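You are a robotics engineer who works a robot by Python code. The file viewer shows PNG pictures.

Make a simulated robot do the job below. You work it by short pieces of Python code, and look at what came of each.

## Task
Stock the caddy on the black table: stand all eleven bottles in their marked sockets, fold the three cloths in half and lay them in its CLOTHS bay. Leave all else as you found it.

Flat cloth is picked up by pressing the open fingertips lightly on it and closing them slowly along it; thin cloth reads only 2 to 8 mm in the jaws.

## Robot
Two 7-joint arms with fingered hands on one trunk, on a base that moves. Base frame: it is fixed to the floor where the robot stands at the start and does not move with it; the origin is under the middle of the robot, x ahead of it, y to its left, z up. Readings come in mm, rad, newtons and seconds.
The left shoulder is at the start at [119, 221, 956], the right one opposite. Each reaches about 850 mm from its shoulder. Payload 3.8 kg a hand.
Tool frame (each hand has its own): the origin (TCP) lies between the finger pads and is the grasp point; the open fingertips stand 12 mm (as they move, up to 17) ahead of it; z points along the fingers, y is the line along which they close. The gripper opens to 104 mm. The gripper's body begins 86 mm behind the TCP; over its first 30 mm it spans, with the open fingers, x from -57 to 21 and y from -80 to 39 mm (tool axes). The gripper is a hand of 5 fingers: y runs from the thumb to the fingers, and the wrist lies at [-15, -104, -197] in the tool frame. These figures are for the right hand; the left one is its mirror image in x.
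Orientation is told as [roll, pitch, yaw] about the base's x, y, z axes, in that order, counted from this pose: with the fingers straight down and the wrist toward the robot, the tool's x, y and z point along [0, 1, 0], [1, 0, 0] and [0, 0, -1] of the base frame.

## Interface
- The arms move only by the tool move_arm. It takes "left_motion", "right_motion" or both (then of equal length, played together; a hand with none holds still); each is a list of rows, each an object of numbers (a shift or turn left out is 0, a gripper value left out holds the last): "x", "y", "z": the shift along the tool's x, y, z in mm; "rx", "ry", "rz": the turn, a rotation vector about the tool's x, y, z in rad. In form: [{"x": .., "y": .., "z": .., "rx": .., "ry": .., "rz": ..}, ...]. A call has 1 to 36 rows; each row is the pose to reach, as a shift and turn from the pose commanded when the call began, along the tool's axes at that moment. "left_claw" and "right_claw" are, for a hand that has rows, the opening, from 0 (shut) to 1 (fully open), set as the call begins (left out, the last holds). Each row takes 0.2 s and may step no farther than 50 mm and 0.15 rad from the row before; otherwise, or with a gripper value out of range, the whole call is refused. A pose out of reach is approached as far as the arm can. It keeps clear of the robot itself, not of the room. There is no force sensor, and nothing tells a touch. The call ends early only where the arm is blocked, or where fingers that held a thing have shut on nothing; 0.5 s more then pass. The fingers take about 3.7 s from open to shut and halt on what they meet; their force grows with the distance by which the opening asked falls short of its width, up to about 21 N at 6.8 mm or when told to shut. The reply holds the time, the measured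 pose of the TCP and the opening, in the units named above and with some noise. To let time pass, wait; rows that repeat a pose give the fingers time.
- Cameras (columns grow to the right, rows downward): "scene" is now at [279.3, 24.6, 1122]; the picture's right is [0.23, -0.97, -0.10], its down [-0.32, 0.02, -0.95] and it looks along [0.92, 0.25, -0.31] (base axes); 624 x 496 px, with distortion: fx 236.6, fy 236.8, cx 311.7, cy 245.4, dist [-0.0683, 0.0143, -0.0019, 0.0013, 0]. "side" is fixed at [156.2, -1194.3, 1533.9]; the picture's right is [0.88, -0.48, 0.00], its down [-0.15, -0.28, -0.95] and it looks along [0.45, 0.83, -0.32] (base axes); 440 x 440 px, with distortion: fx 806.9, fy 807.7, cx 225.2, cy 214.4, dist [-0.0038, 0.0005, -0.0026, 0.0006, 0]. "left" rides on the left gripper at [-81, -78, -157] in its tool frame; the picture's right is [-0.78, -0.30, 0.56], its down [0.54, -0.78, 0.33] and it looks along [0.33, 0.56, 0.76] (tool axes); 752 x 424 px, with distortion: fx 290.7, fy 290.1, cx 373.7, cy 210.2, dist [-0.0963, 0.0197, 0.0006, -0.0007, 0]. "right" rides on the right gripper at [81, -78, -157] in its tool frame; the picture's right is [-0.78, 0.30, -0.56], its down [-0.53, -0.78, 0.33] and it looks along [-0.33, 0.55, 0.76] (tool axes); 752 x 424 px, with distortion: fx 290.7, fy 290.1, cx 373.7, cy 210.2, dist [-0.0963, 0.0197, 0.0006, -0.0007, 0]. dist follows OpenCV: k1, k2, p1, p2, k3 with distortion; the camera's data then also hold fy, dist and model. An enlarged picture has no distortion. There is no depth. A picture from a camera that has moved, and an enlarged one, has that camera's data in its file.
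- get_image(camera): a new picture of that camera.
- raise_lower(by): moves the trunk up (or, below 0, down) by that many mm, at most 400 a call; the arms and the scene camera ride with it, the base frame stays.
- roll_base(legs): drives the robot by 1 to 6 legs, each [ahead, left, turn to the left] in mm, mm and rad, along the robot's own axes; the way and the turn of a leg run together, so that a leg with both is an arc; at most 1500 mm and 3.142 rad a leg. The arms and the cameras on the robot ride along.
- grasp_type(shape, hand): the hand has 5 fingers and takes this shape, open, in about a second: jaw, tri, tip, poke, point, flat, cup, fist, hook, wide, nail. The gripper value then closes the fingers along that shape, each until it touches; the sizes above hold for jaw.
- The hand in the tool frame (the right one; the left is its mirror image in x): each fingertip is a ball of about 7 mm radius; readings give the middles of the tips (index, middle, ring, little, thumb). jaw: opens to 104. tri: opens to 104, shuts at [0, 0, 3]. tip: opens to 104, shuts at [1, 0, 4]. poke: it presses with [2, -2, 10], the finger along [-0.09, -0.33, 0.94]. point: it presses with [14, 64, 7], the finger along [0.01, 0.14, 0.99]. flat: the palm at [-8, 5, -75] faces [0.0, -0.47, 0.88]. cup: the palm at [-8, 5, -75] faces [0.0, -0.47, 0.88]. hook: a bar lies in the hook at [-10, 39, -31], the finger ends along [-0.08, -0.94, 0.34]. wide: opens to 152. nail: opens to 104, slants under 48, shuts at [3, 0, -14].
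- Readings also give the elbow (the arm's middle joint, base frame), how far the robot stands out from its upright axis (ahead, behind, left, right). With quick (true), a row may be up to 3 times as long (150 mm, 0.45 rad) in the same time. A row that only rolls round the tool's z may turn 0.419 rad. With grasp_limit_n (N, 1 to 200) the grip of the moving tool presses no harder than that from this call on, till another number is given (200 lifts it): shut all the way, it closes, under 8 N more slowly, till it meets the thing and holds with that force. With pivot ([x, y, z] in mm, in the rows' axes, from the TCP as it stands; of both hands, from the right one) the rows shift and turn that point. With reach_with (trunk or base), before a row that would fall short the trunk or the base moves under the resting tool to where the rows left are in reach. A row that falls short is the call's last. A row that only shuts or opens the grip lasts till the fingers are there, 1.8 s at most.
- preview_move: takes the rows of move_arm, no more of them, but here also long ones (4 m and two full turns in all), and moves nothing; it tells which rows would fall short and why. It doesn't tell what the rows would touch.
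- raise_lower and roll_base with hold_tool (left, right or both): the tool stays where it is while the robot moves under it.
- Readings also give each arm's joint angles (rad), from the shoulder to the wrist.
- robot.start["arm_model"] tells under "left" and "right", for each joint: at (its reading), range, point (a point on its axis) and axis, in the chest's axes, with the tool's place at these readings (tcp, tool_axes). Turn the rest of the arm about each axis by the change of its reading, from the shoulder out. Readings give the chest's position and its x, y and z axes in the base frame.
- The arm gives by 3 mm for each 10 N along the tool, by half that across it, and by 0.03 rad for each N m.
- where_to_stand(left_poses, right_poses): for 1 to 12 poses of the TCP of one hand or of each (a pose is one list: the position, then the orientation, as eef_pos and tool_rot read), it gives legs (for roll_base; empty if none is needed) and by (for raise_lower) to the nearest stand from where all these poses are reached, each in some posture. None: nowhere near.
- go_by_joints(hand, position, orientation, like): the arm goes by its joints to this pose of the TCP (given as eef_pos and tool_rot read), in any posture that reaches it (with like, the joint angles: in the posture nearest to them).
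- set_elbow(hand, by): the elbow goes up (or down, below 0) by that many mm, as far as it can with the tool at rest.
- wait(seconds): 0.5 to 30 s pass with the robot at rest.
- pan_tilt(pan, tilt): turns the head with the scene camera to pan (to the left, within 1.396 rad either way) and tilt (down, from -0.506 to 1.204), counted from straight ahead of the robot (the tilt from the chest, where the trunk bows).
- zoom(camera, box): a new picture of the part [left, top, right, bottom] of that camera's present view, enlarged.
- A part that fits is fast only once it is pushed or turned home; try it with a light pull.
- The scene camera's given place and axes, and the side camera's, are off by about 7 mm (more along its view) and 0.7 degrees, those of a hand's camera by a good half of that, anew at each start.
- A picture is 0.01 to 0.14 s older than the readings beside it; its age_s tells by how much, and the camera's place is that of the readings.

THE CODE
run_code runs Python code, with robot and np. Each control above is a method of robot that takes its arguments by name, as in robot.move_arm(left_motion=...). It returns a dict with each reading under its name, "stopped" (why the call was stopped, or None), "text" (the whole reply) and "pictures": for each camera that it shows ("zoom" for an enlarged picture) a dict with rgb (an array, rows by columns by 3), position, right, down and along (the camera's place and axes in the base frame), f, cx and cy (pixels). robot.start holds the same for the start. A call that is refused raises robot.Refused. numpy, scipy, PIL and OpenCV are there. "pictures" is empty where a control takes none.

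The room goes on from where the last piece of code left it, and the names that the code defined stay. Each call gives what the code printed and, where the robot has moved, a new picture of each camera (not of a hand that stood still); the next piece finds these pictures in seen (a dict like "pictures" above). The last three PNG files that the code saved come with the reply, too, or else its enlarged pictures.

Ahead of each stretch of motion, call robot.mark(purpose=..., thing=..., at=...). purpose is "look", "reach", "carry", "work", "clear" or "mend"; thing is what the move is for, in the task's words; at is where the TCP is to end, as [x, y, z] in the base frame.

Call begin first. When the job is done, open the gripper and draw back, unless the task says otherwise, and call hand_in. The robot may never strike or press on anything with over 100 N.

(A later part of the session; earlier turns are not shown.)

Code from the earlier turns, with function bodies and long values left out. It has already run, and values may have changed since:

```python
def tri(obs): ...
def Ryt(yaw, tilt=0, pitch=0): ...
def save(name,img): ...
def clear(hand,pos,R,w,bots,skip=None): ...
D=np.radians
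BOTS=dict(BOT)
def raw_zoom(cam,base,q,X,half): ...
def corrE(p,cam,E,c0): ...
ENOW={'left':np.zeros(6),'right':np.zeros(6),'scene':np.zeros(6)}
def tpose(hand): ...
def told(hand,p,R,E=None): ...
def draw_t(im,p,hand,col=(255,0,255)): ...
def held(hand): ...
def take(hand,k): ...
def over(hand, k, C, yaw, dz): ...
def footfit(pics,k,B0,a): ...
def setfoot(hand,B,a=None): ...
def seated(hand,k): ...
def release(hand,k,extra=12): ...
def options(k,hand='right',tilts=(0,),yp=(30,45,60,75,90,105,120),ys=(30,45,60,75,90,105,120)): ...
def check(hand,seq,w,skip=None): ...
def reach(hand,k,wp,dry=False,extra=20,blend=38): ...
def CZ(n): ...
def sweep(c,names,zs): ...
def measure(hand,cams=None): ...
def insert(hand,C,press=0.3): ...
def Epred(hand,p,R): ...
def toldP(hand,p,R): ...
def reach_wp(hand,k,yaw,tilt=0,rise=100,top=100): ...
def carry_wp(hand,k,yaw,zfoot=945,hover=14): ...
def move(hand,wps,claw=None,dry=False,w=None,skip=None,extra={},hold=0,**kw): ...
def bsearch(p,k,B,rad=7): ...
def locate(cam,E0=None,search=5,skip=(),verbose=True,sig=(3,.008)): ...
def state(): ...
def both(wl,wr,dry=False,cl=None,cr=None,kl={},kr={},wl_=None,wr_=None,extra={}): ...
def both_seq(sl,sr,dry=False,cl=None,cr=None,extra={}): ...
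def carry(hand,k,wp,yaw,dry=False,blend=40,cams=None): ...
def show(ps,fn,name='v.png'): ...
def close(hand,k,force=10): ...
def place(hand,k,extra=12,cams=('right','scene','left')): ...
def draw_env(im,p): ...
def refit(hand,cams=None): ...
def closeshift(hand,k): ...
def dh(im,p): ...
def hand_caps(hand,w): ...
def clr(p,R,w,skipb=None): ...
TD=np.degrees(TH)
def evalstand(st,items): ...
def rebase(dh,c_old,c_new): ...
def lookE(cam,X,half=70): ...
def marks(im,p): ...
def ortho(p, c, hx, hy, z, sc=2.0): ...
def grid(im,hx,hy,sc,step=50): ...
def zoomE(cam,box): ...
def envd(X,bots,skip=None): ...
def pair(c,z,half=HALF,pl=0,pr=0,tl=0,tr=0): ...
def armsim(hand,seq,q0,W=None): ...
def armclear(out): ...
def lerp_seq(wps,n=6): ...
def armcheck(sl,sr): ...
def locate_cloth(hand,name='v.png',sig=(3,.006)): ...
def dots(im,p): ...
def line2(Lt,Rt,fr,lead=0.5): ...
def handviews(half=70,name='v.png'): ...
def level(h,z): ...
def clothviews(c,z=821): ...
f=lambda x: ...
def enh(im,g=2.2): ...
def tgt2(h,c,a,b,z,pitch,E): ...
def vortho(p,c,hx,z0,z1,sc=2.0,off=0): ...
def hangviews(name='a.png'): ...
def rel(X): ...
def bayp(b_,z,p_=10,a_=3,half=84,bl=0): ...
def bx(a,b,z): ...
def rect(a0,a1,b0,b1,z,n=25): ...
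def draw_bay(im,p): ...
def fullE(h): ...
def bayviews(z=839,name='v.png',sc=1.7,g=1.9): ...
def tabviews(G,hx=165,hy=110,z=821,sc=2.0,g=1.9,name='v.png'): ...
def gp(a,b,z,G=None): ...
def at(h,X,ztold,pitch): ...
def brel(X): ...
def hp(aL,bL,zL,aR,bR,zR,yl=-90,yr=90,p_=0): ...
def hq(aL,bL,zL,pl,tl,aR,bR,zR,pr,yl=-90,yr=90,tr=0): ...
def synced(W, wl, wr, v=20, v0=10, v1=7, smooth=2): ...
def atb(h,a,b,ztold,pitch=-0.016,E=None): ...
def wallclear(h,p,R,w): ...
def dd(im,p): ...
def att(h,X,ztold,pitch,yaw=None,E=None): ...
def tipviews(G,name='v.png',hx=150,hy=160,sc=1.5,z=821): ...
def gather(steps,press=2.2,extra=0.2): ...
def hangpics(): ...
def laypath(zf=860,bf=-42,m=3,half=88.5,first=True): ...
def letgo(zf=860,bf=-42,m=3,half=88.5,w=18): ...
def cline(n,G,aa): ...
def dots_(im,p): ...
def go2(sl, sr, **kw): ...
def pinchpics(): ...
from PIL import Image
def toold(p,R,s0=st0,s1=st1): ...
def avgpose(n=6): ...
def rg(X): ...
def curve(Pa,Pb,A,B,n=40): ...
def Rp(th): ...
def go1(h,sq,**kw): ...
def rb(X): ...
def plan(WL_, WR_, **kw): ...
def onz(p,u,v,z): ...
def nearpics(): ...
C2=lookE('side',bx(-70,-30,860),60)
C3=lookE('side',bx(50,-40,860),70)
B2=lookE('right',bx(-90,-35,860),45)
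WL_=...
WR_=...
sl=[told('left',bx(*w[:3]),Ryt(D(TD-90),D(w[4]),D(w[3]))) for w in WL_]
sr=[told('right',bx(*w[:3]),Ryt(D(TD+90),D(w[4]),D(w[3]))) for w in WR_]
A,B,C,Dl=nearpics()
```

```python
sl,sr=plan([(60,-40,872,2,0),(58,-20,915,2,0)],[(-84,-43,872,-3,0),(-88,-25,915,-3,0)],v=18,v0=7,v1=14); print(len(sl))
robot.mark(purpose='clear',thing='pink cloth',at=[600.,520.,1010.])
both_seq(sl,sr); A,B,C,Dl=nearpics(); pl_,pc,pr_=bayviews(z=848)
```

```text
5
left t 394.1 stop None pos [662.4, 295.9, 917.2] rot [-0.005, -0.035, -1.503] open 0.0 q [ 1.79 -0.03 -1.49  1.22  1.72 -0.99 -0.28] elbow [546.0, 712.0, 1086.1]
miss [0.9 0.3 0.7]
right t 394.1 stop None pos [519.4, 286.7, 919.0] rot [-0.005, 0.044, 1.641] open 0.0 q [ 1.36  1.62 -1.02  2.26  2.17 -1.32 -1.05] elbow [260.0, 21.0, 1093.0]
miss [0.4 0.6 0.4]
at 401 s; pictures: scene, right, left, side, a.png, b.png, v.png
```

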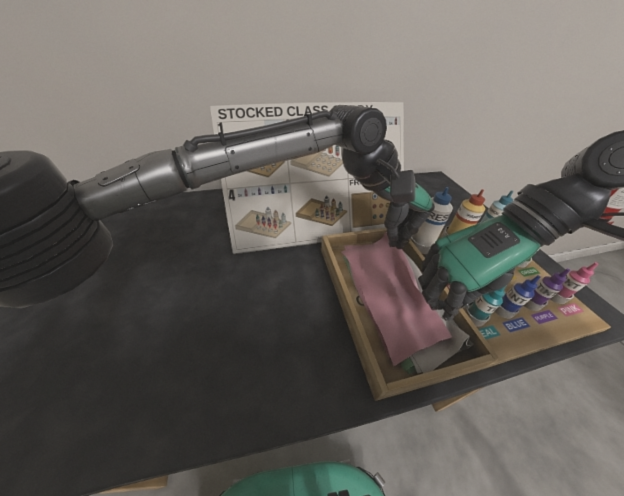

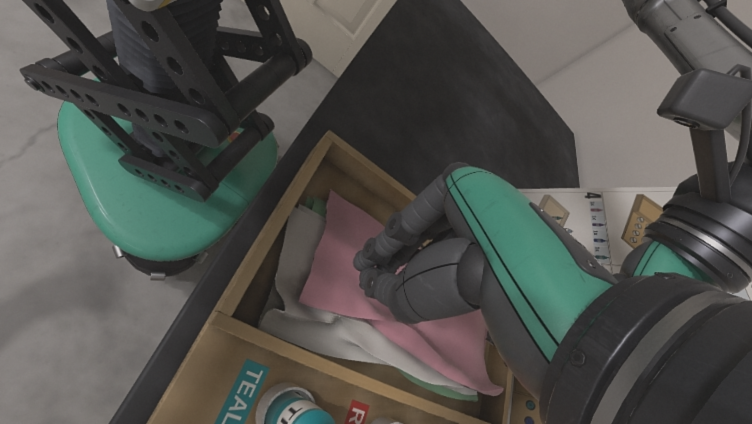

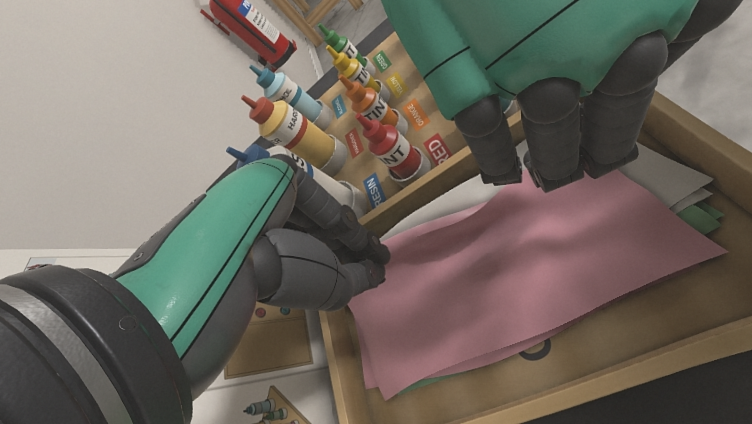

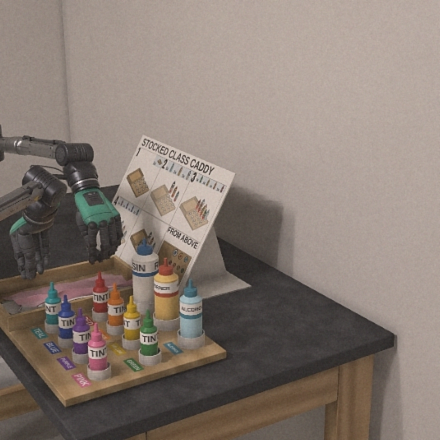

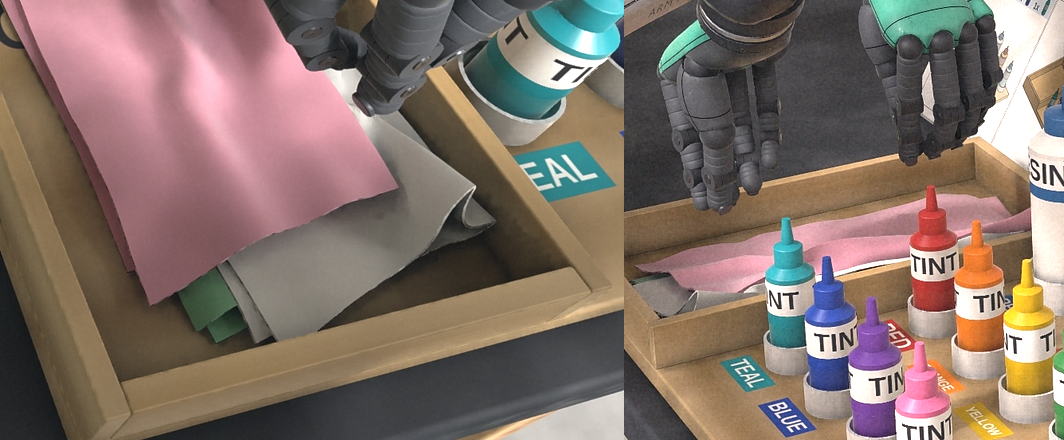

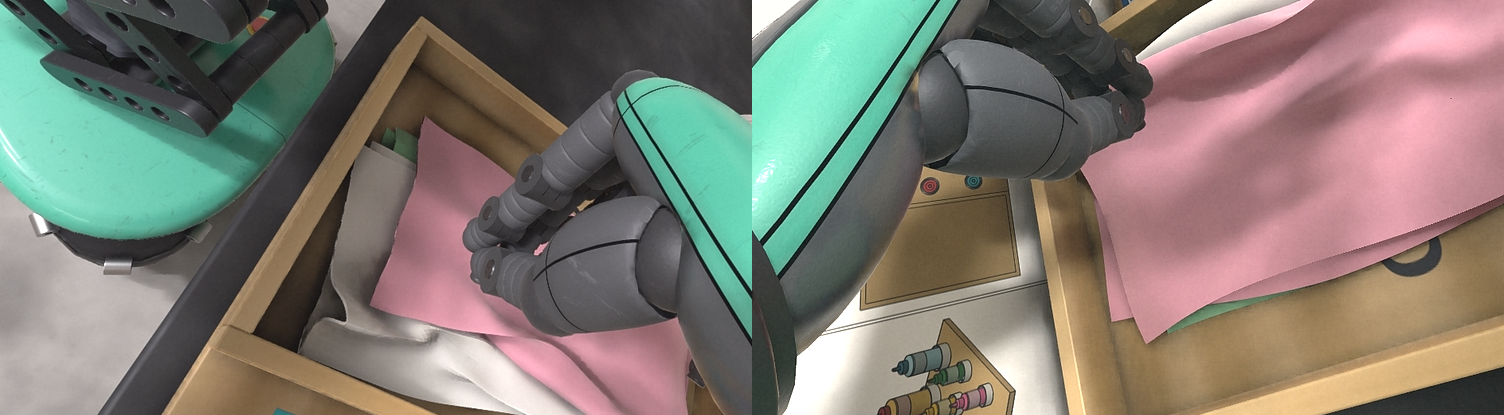

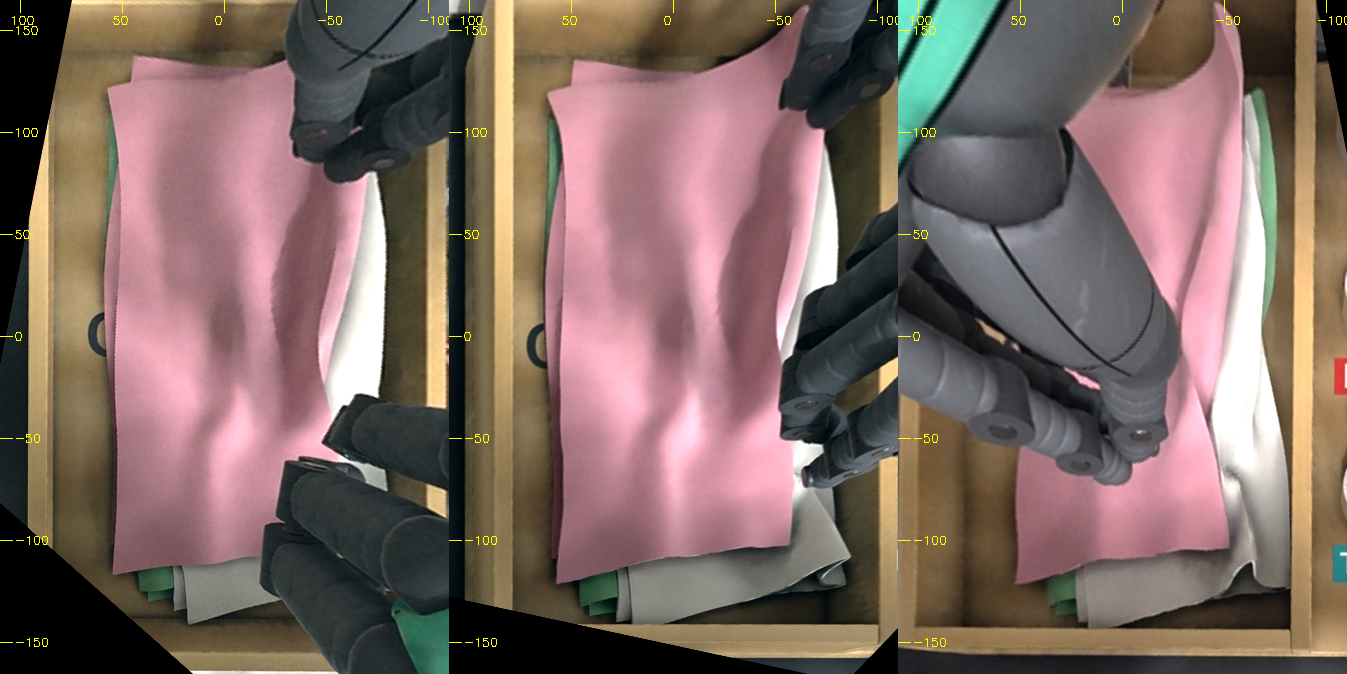

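```python
RL=Ryt(D(TD-90)); RR=Ryt(D(TD+90))
wl=[(np.array([655,350,965.]),RL),(np.array([625,610,1020.]),RL)]
wr=[(np.array([508,335,968.]),RR),(np.array([470,490,1020.]),RR)]
sl,sr=synced(None,wl,wr,v=30,v0=14,v1=8); print(len(sl))
print([ (clear('left',p,R,min(104,6*(i+1)+6),BOTS),clear('right',p2,R2,min(104,6*(i+1)+6),BOTS)) for i,((p,R),(p2,R2)) in enumerate(zip(sl,sr))])
ok=both_seq(sl,sr,dry=True,cl=1.0,cr=1.0); armcheck(sl,sr)
```

```text
13
[((57.8, 'resin'), (71.3, 'caddy')), ((81.8, 'resin'), (86.6, 'caddy')), ((90.9, 'caddy'), (95.6, 'caddy')), ((96.2, 'caddy'), (99.8, 'caddy')), ((106.8, 'caddy'), (107.8, 'caddy')), ((114.2, 'caddy'), (117.5, 'caddy')), ((122.8, 'caddy'), (123.9, 'caddy')), ((134.6, 'caddy'), (129.5, 'caddy')), ((149.4, 'caddy'), (134.7, 'caddy')), ((166.8, 'caddy'), (139.8, 'caddy')), ((182.2, 'card'), (144.5, 'caddy')), ((183.6, 'card'), (147.6, 'caddy')), ((184.0, 'card'), (148.0, 'caddy'))]
L hand 25res 42res 67res 90cad 105cad 116cad 117cad 123cad 132cad 146cad 164cad 181car 182car
R hand 33tea 51tea 75tea 89cad 100cad 112cad 122cad 128cad 130cad 133cad 136cad 139cad 141cad
between [56, 56, 58, 62, 67, 73, 76, 76, 77, 77, 79, 83, 84]
every row is in reach
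left arm 190tab end elbow [ 456.1  969.3 1105.7] [ 1.85  0.93 -1.25  1.93  2.02 -1.32 -0.44]
right arm 101blu end elbow [ 437.4   89.7 1085.9] [ 1.72  0.94 -1.    2.38  2.03 -1.31 -0.15]
at 403 s; pictures: scene, side
```

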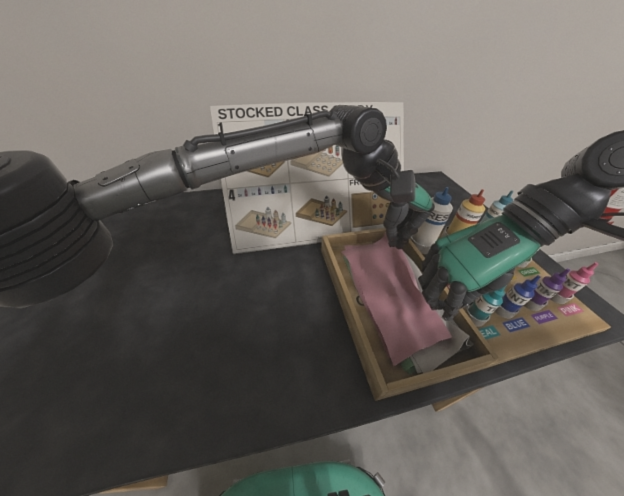

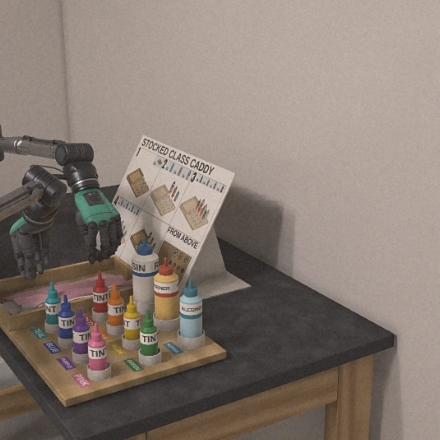

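```python
robot.mark(purpose='clear',thing='pink cloth',at=[625.,610.,1020.])
both_seq(sl,sr,cl=1.0,cr=1.0)
A=lookE('scene',bx(0,0,850),170); C=lookE('side',bx(0,-150,880),230); Dl=lookE('left',bx(0,-120,870),230)
save('a.png',enh(A['rgb'],1.5)); save('b.png',np.array(Image.fromarray(enh(C['rgb'],1.5)).resize((880,880),Image.LANCZOS))); save('c.png',enh(Dl['rgb'],1.5))
```

```text
left t 406.7 stop None pos [624.2, 609.8, 1019.1] rot [0.007, -0.004, -1.51] open 96.7 q [ 1.85  0.93 -1.25  1.94  2.02 -1.31 -0.44] elbow [455.0, 970.9, 1106.1]
miss [-0.8 -0.2 -0.9]
right t 406.7 stop None pos [470.2, 489.4, 1020.6] rot [0.002, -0.003, 1.635] open 94.2 q [ 1.77  0.96 -1.05  2.38  2.05 -1.28 -0.17] elbow [431.9, 85.9, 1095.1]
miss [ 0.2 -0.6  0.6]
at 409 s; pictures: scene, right, left, side, a.png, b.png, c.png
```

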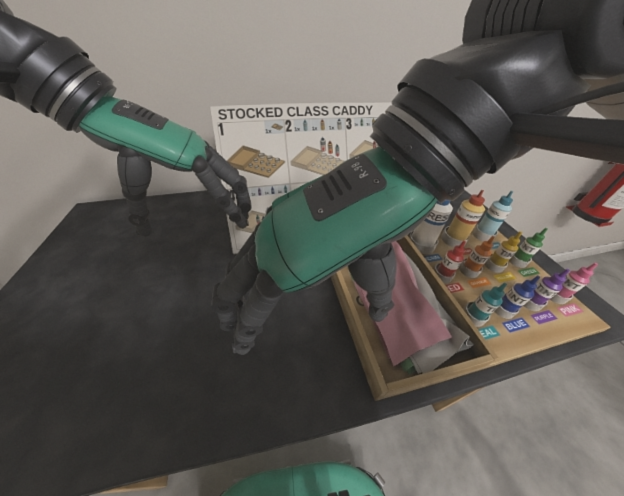

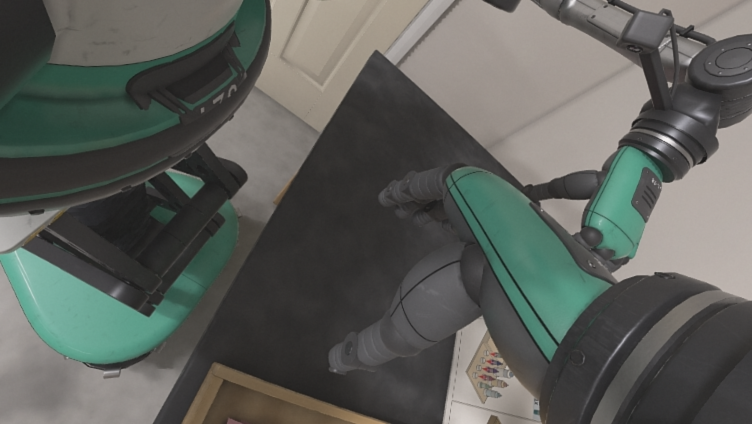

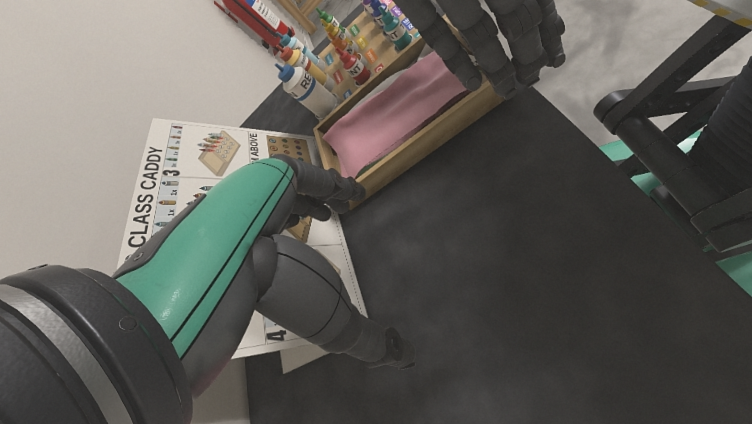

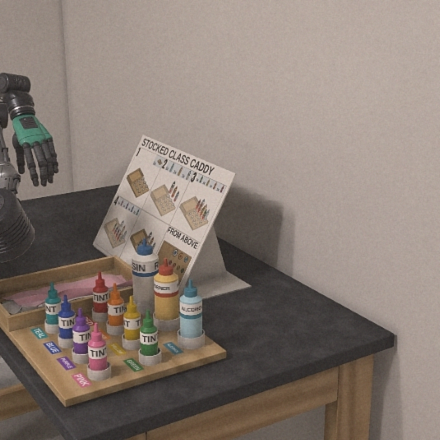

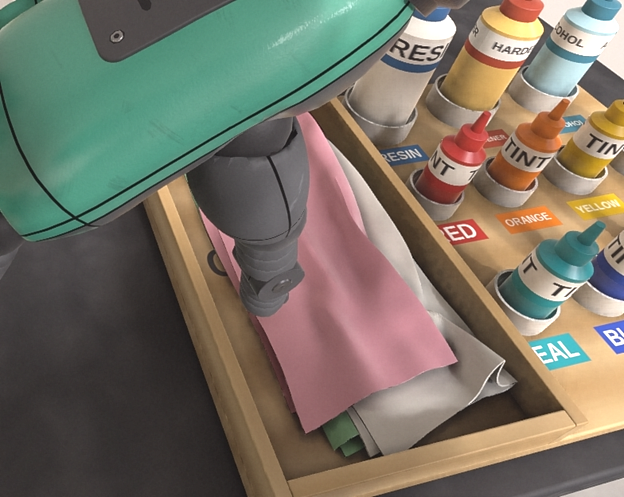

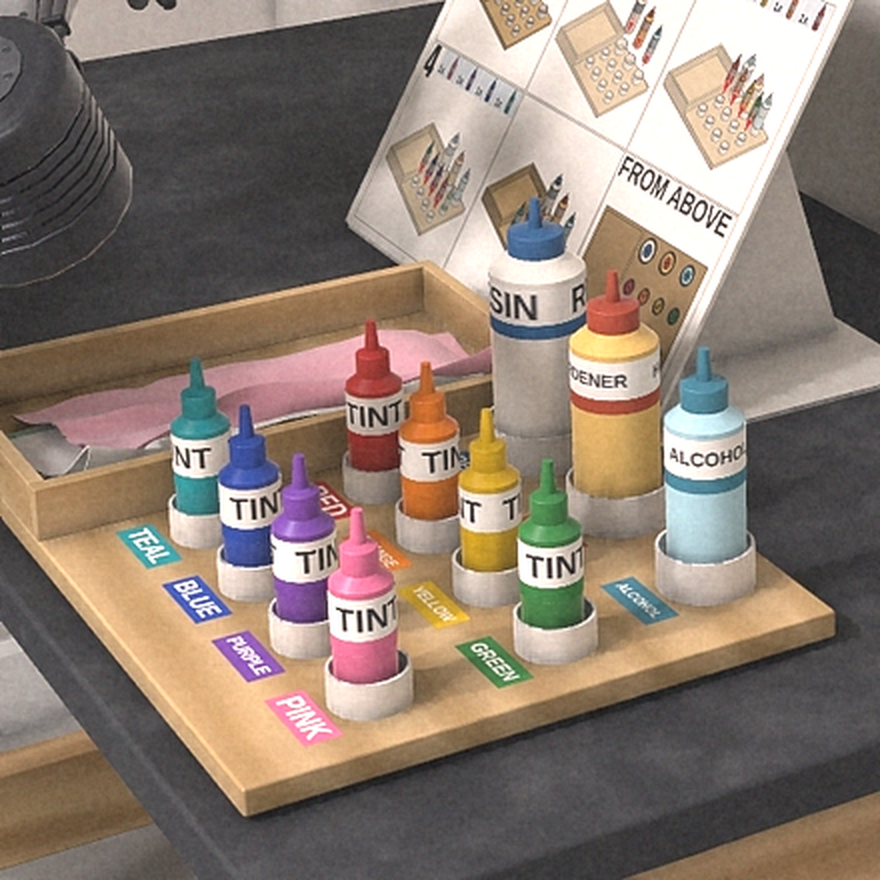

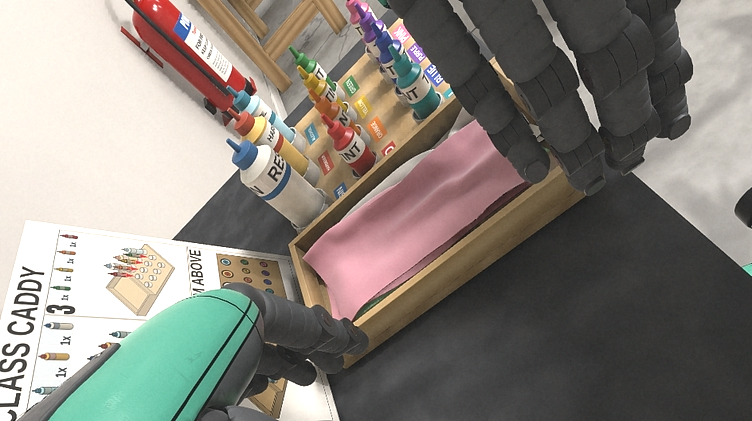

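```python
A=lookE('scene',bx(0,-230,860),160)
save('a.png',np.array(Image.fromarray(enh(A['rgb'],1.5)).resize((1248,992),Image.LANCZOS)))
```

```text
at 411 s; pictures: a.png
```

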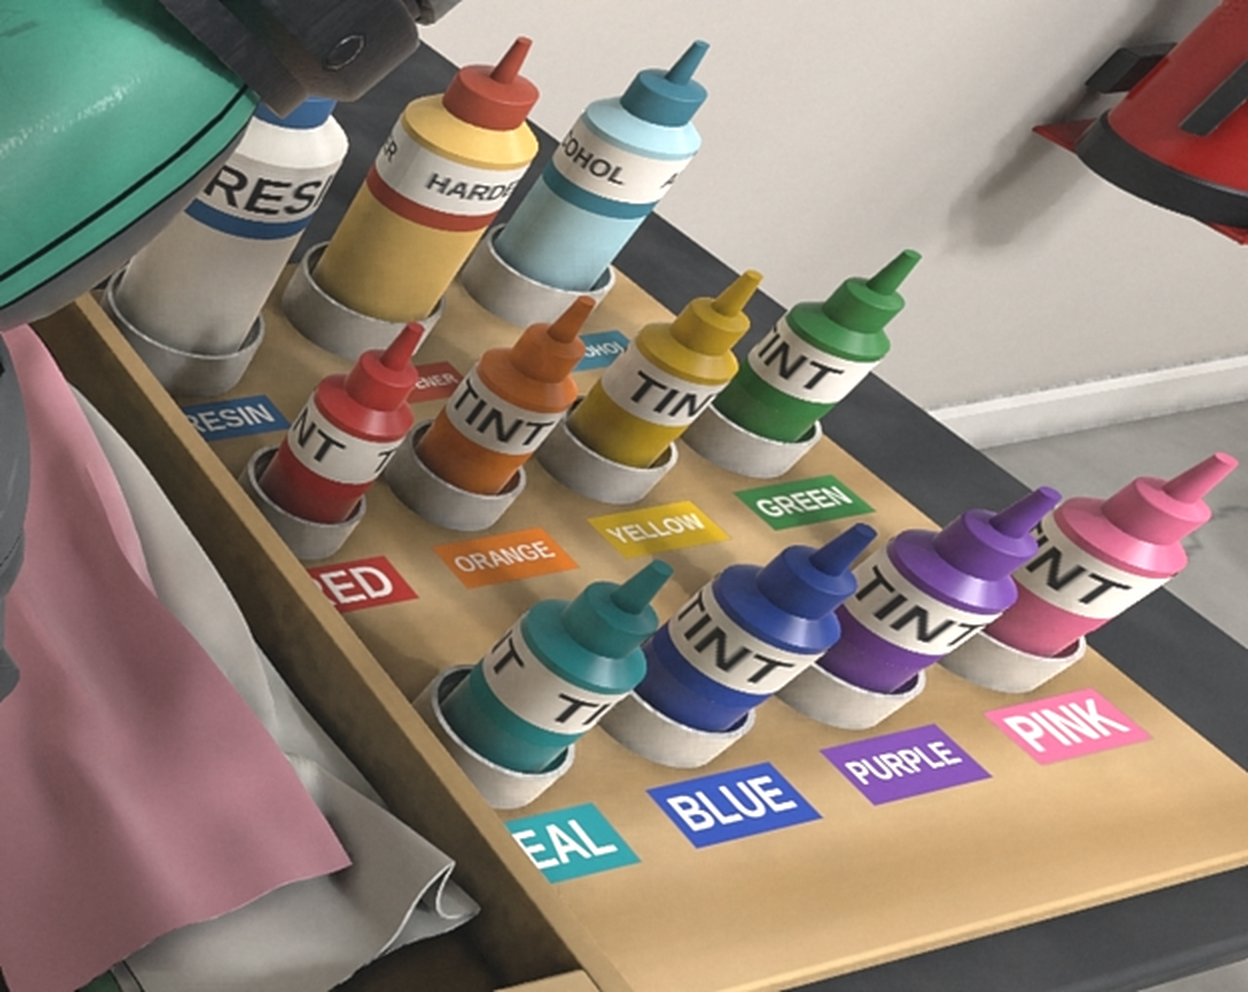

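Request:
hand_in()

```text
Handed in.
```

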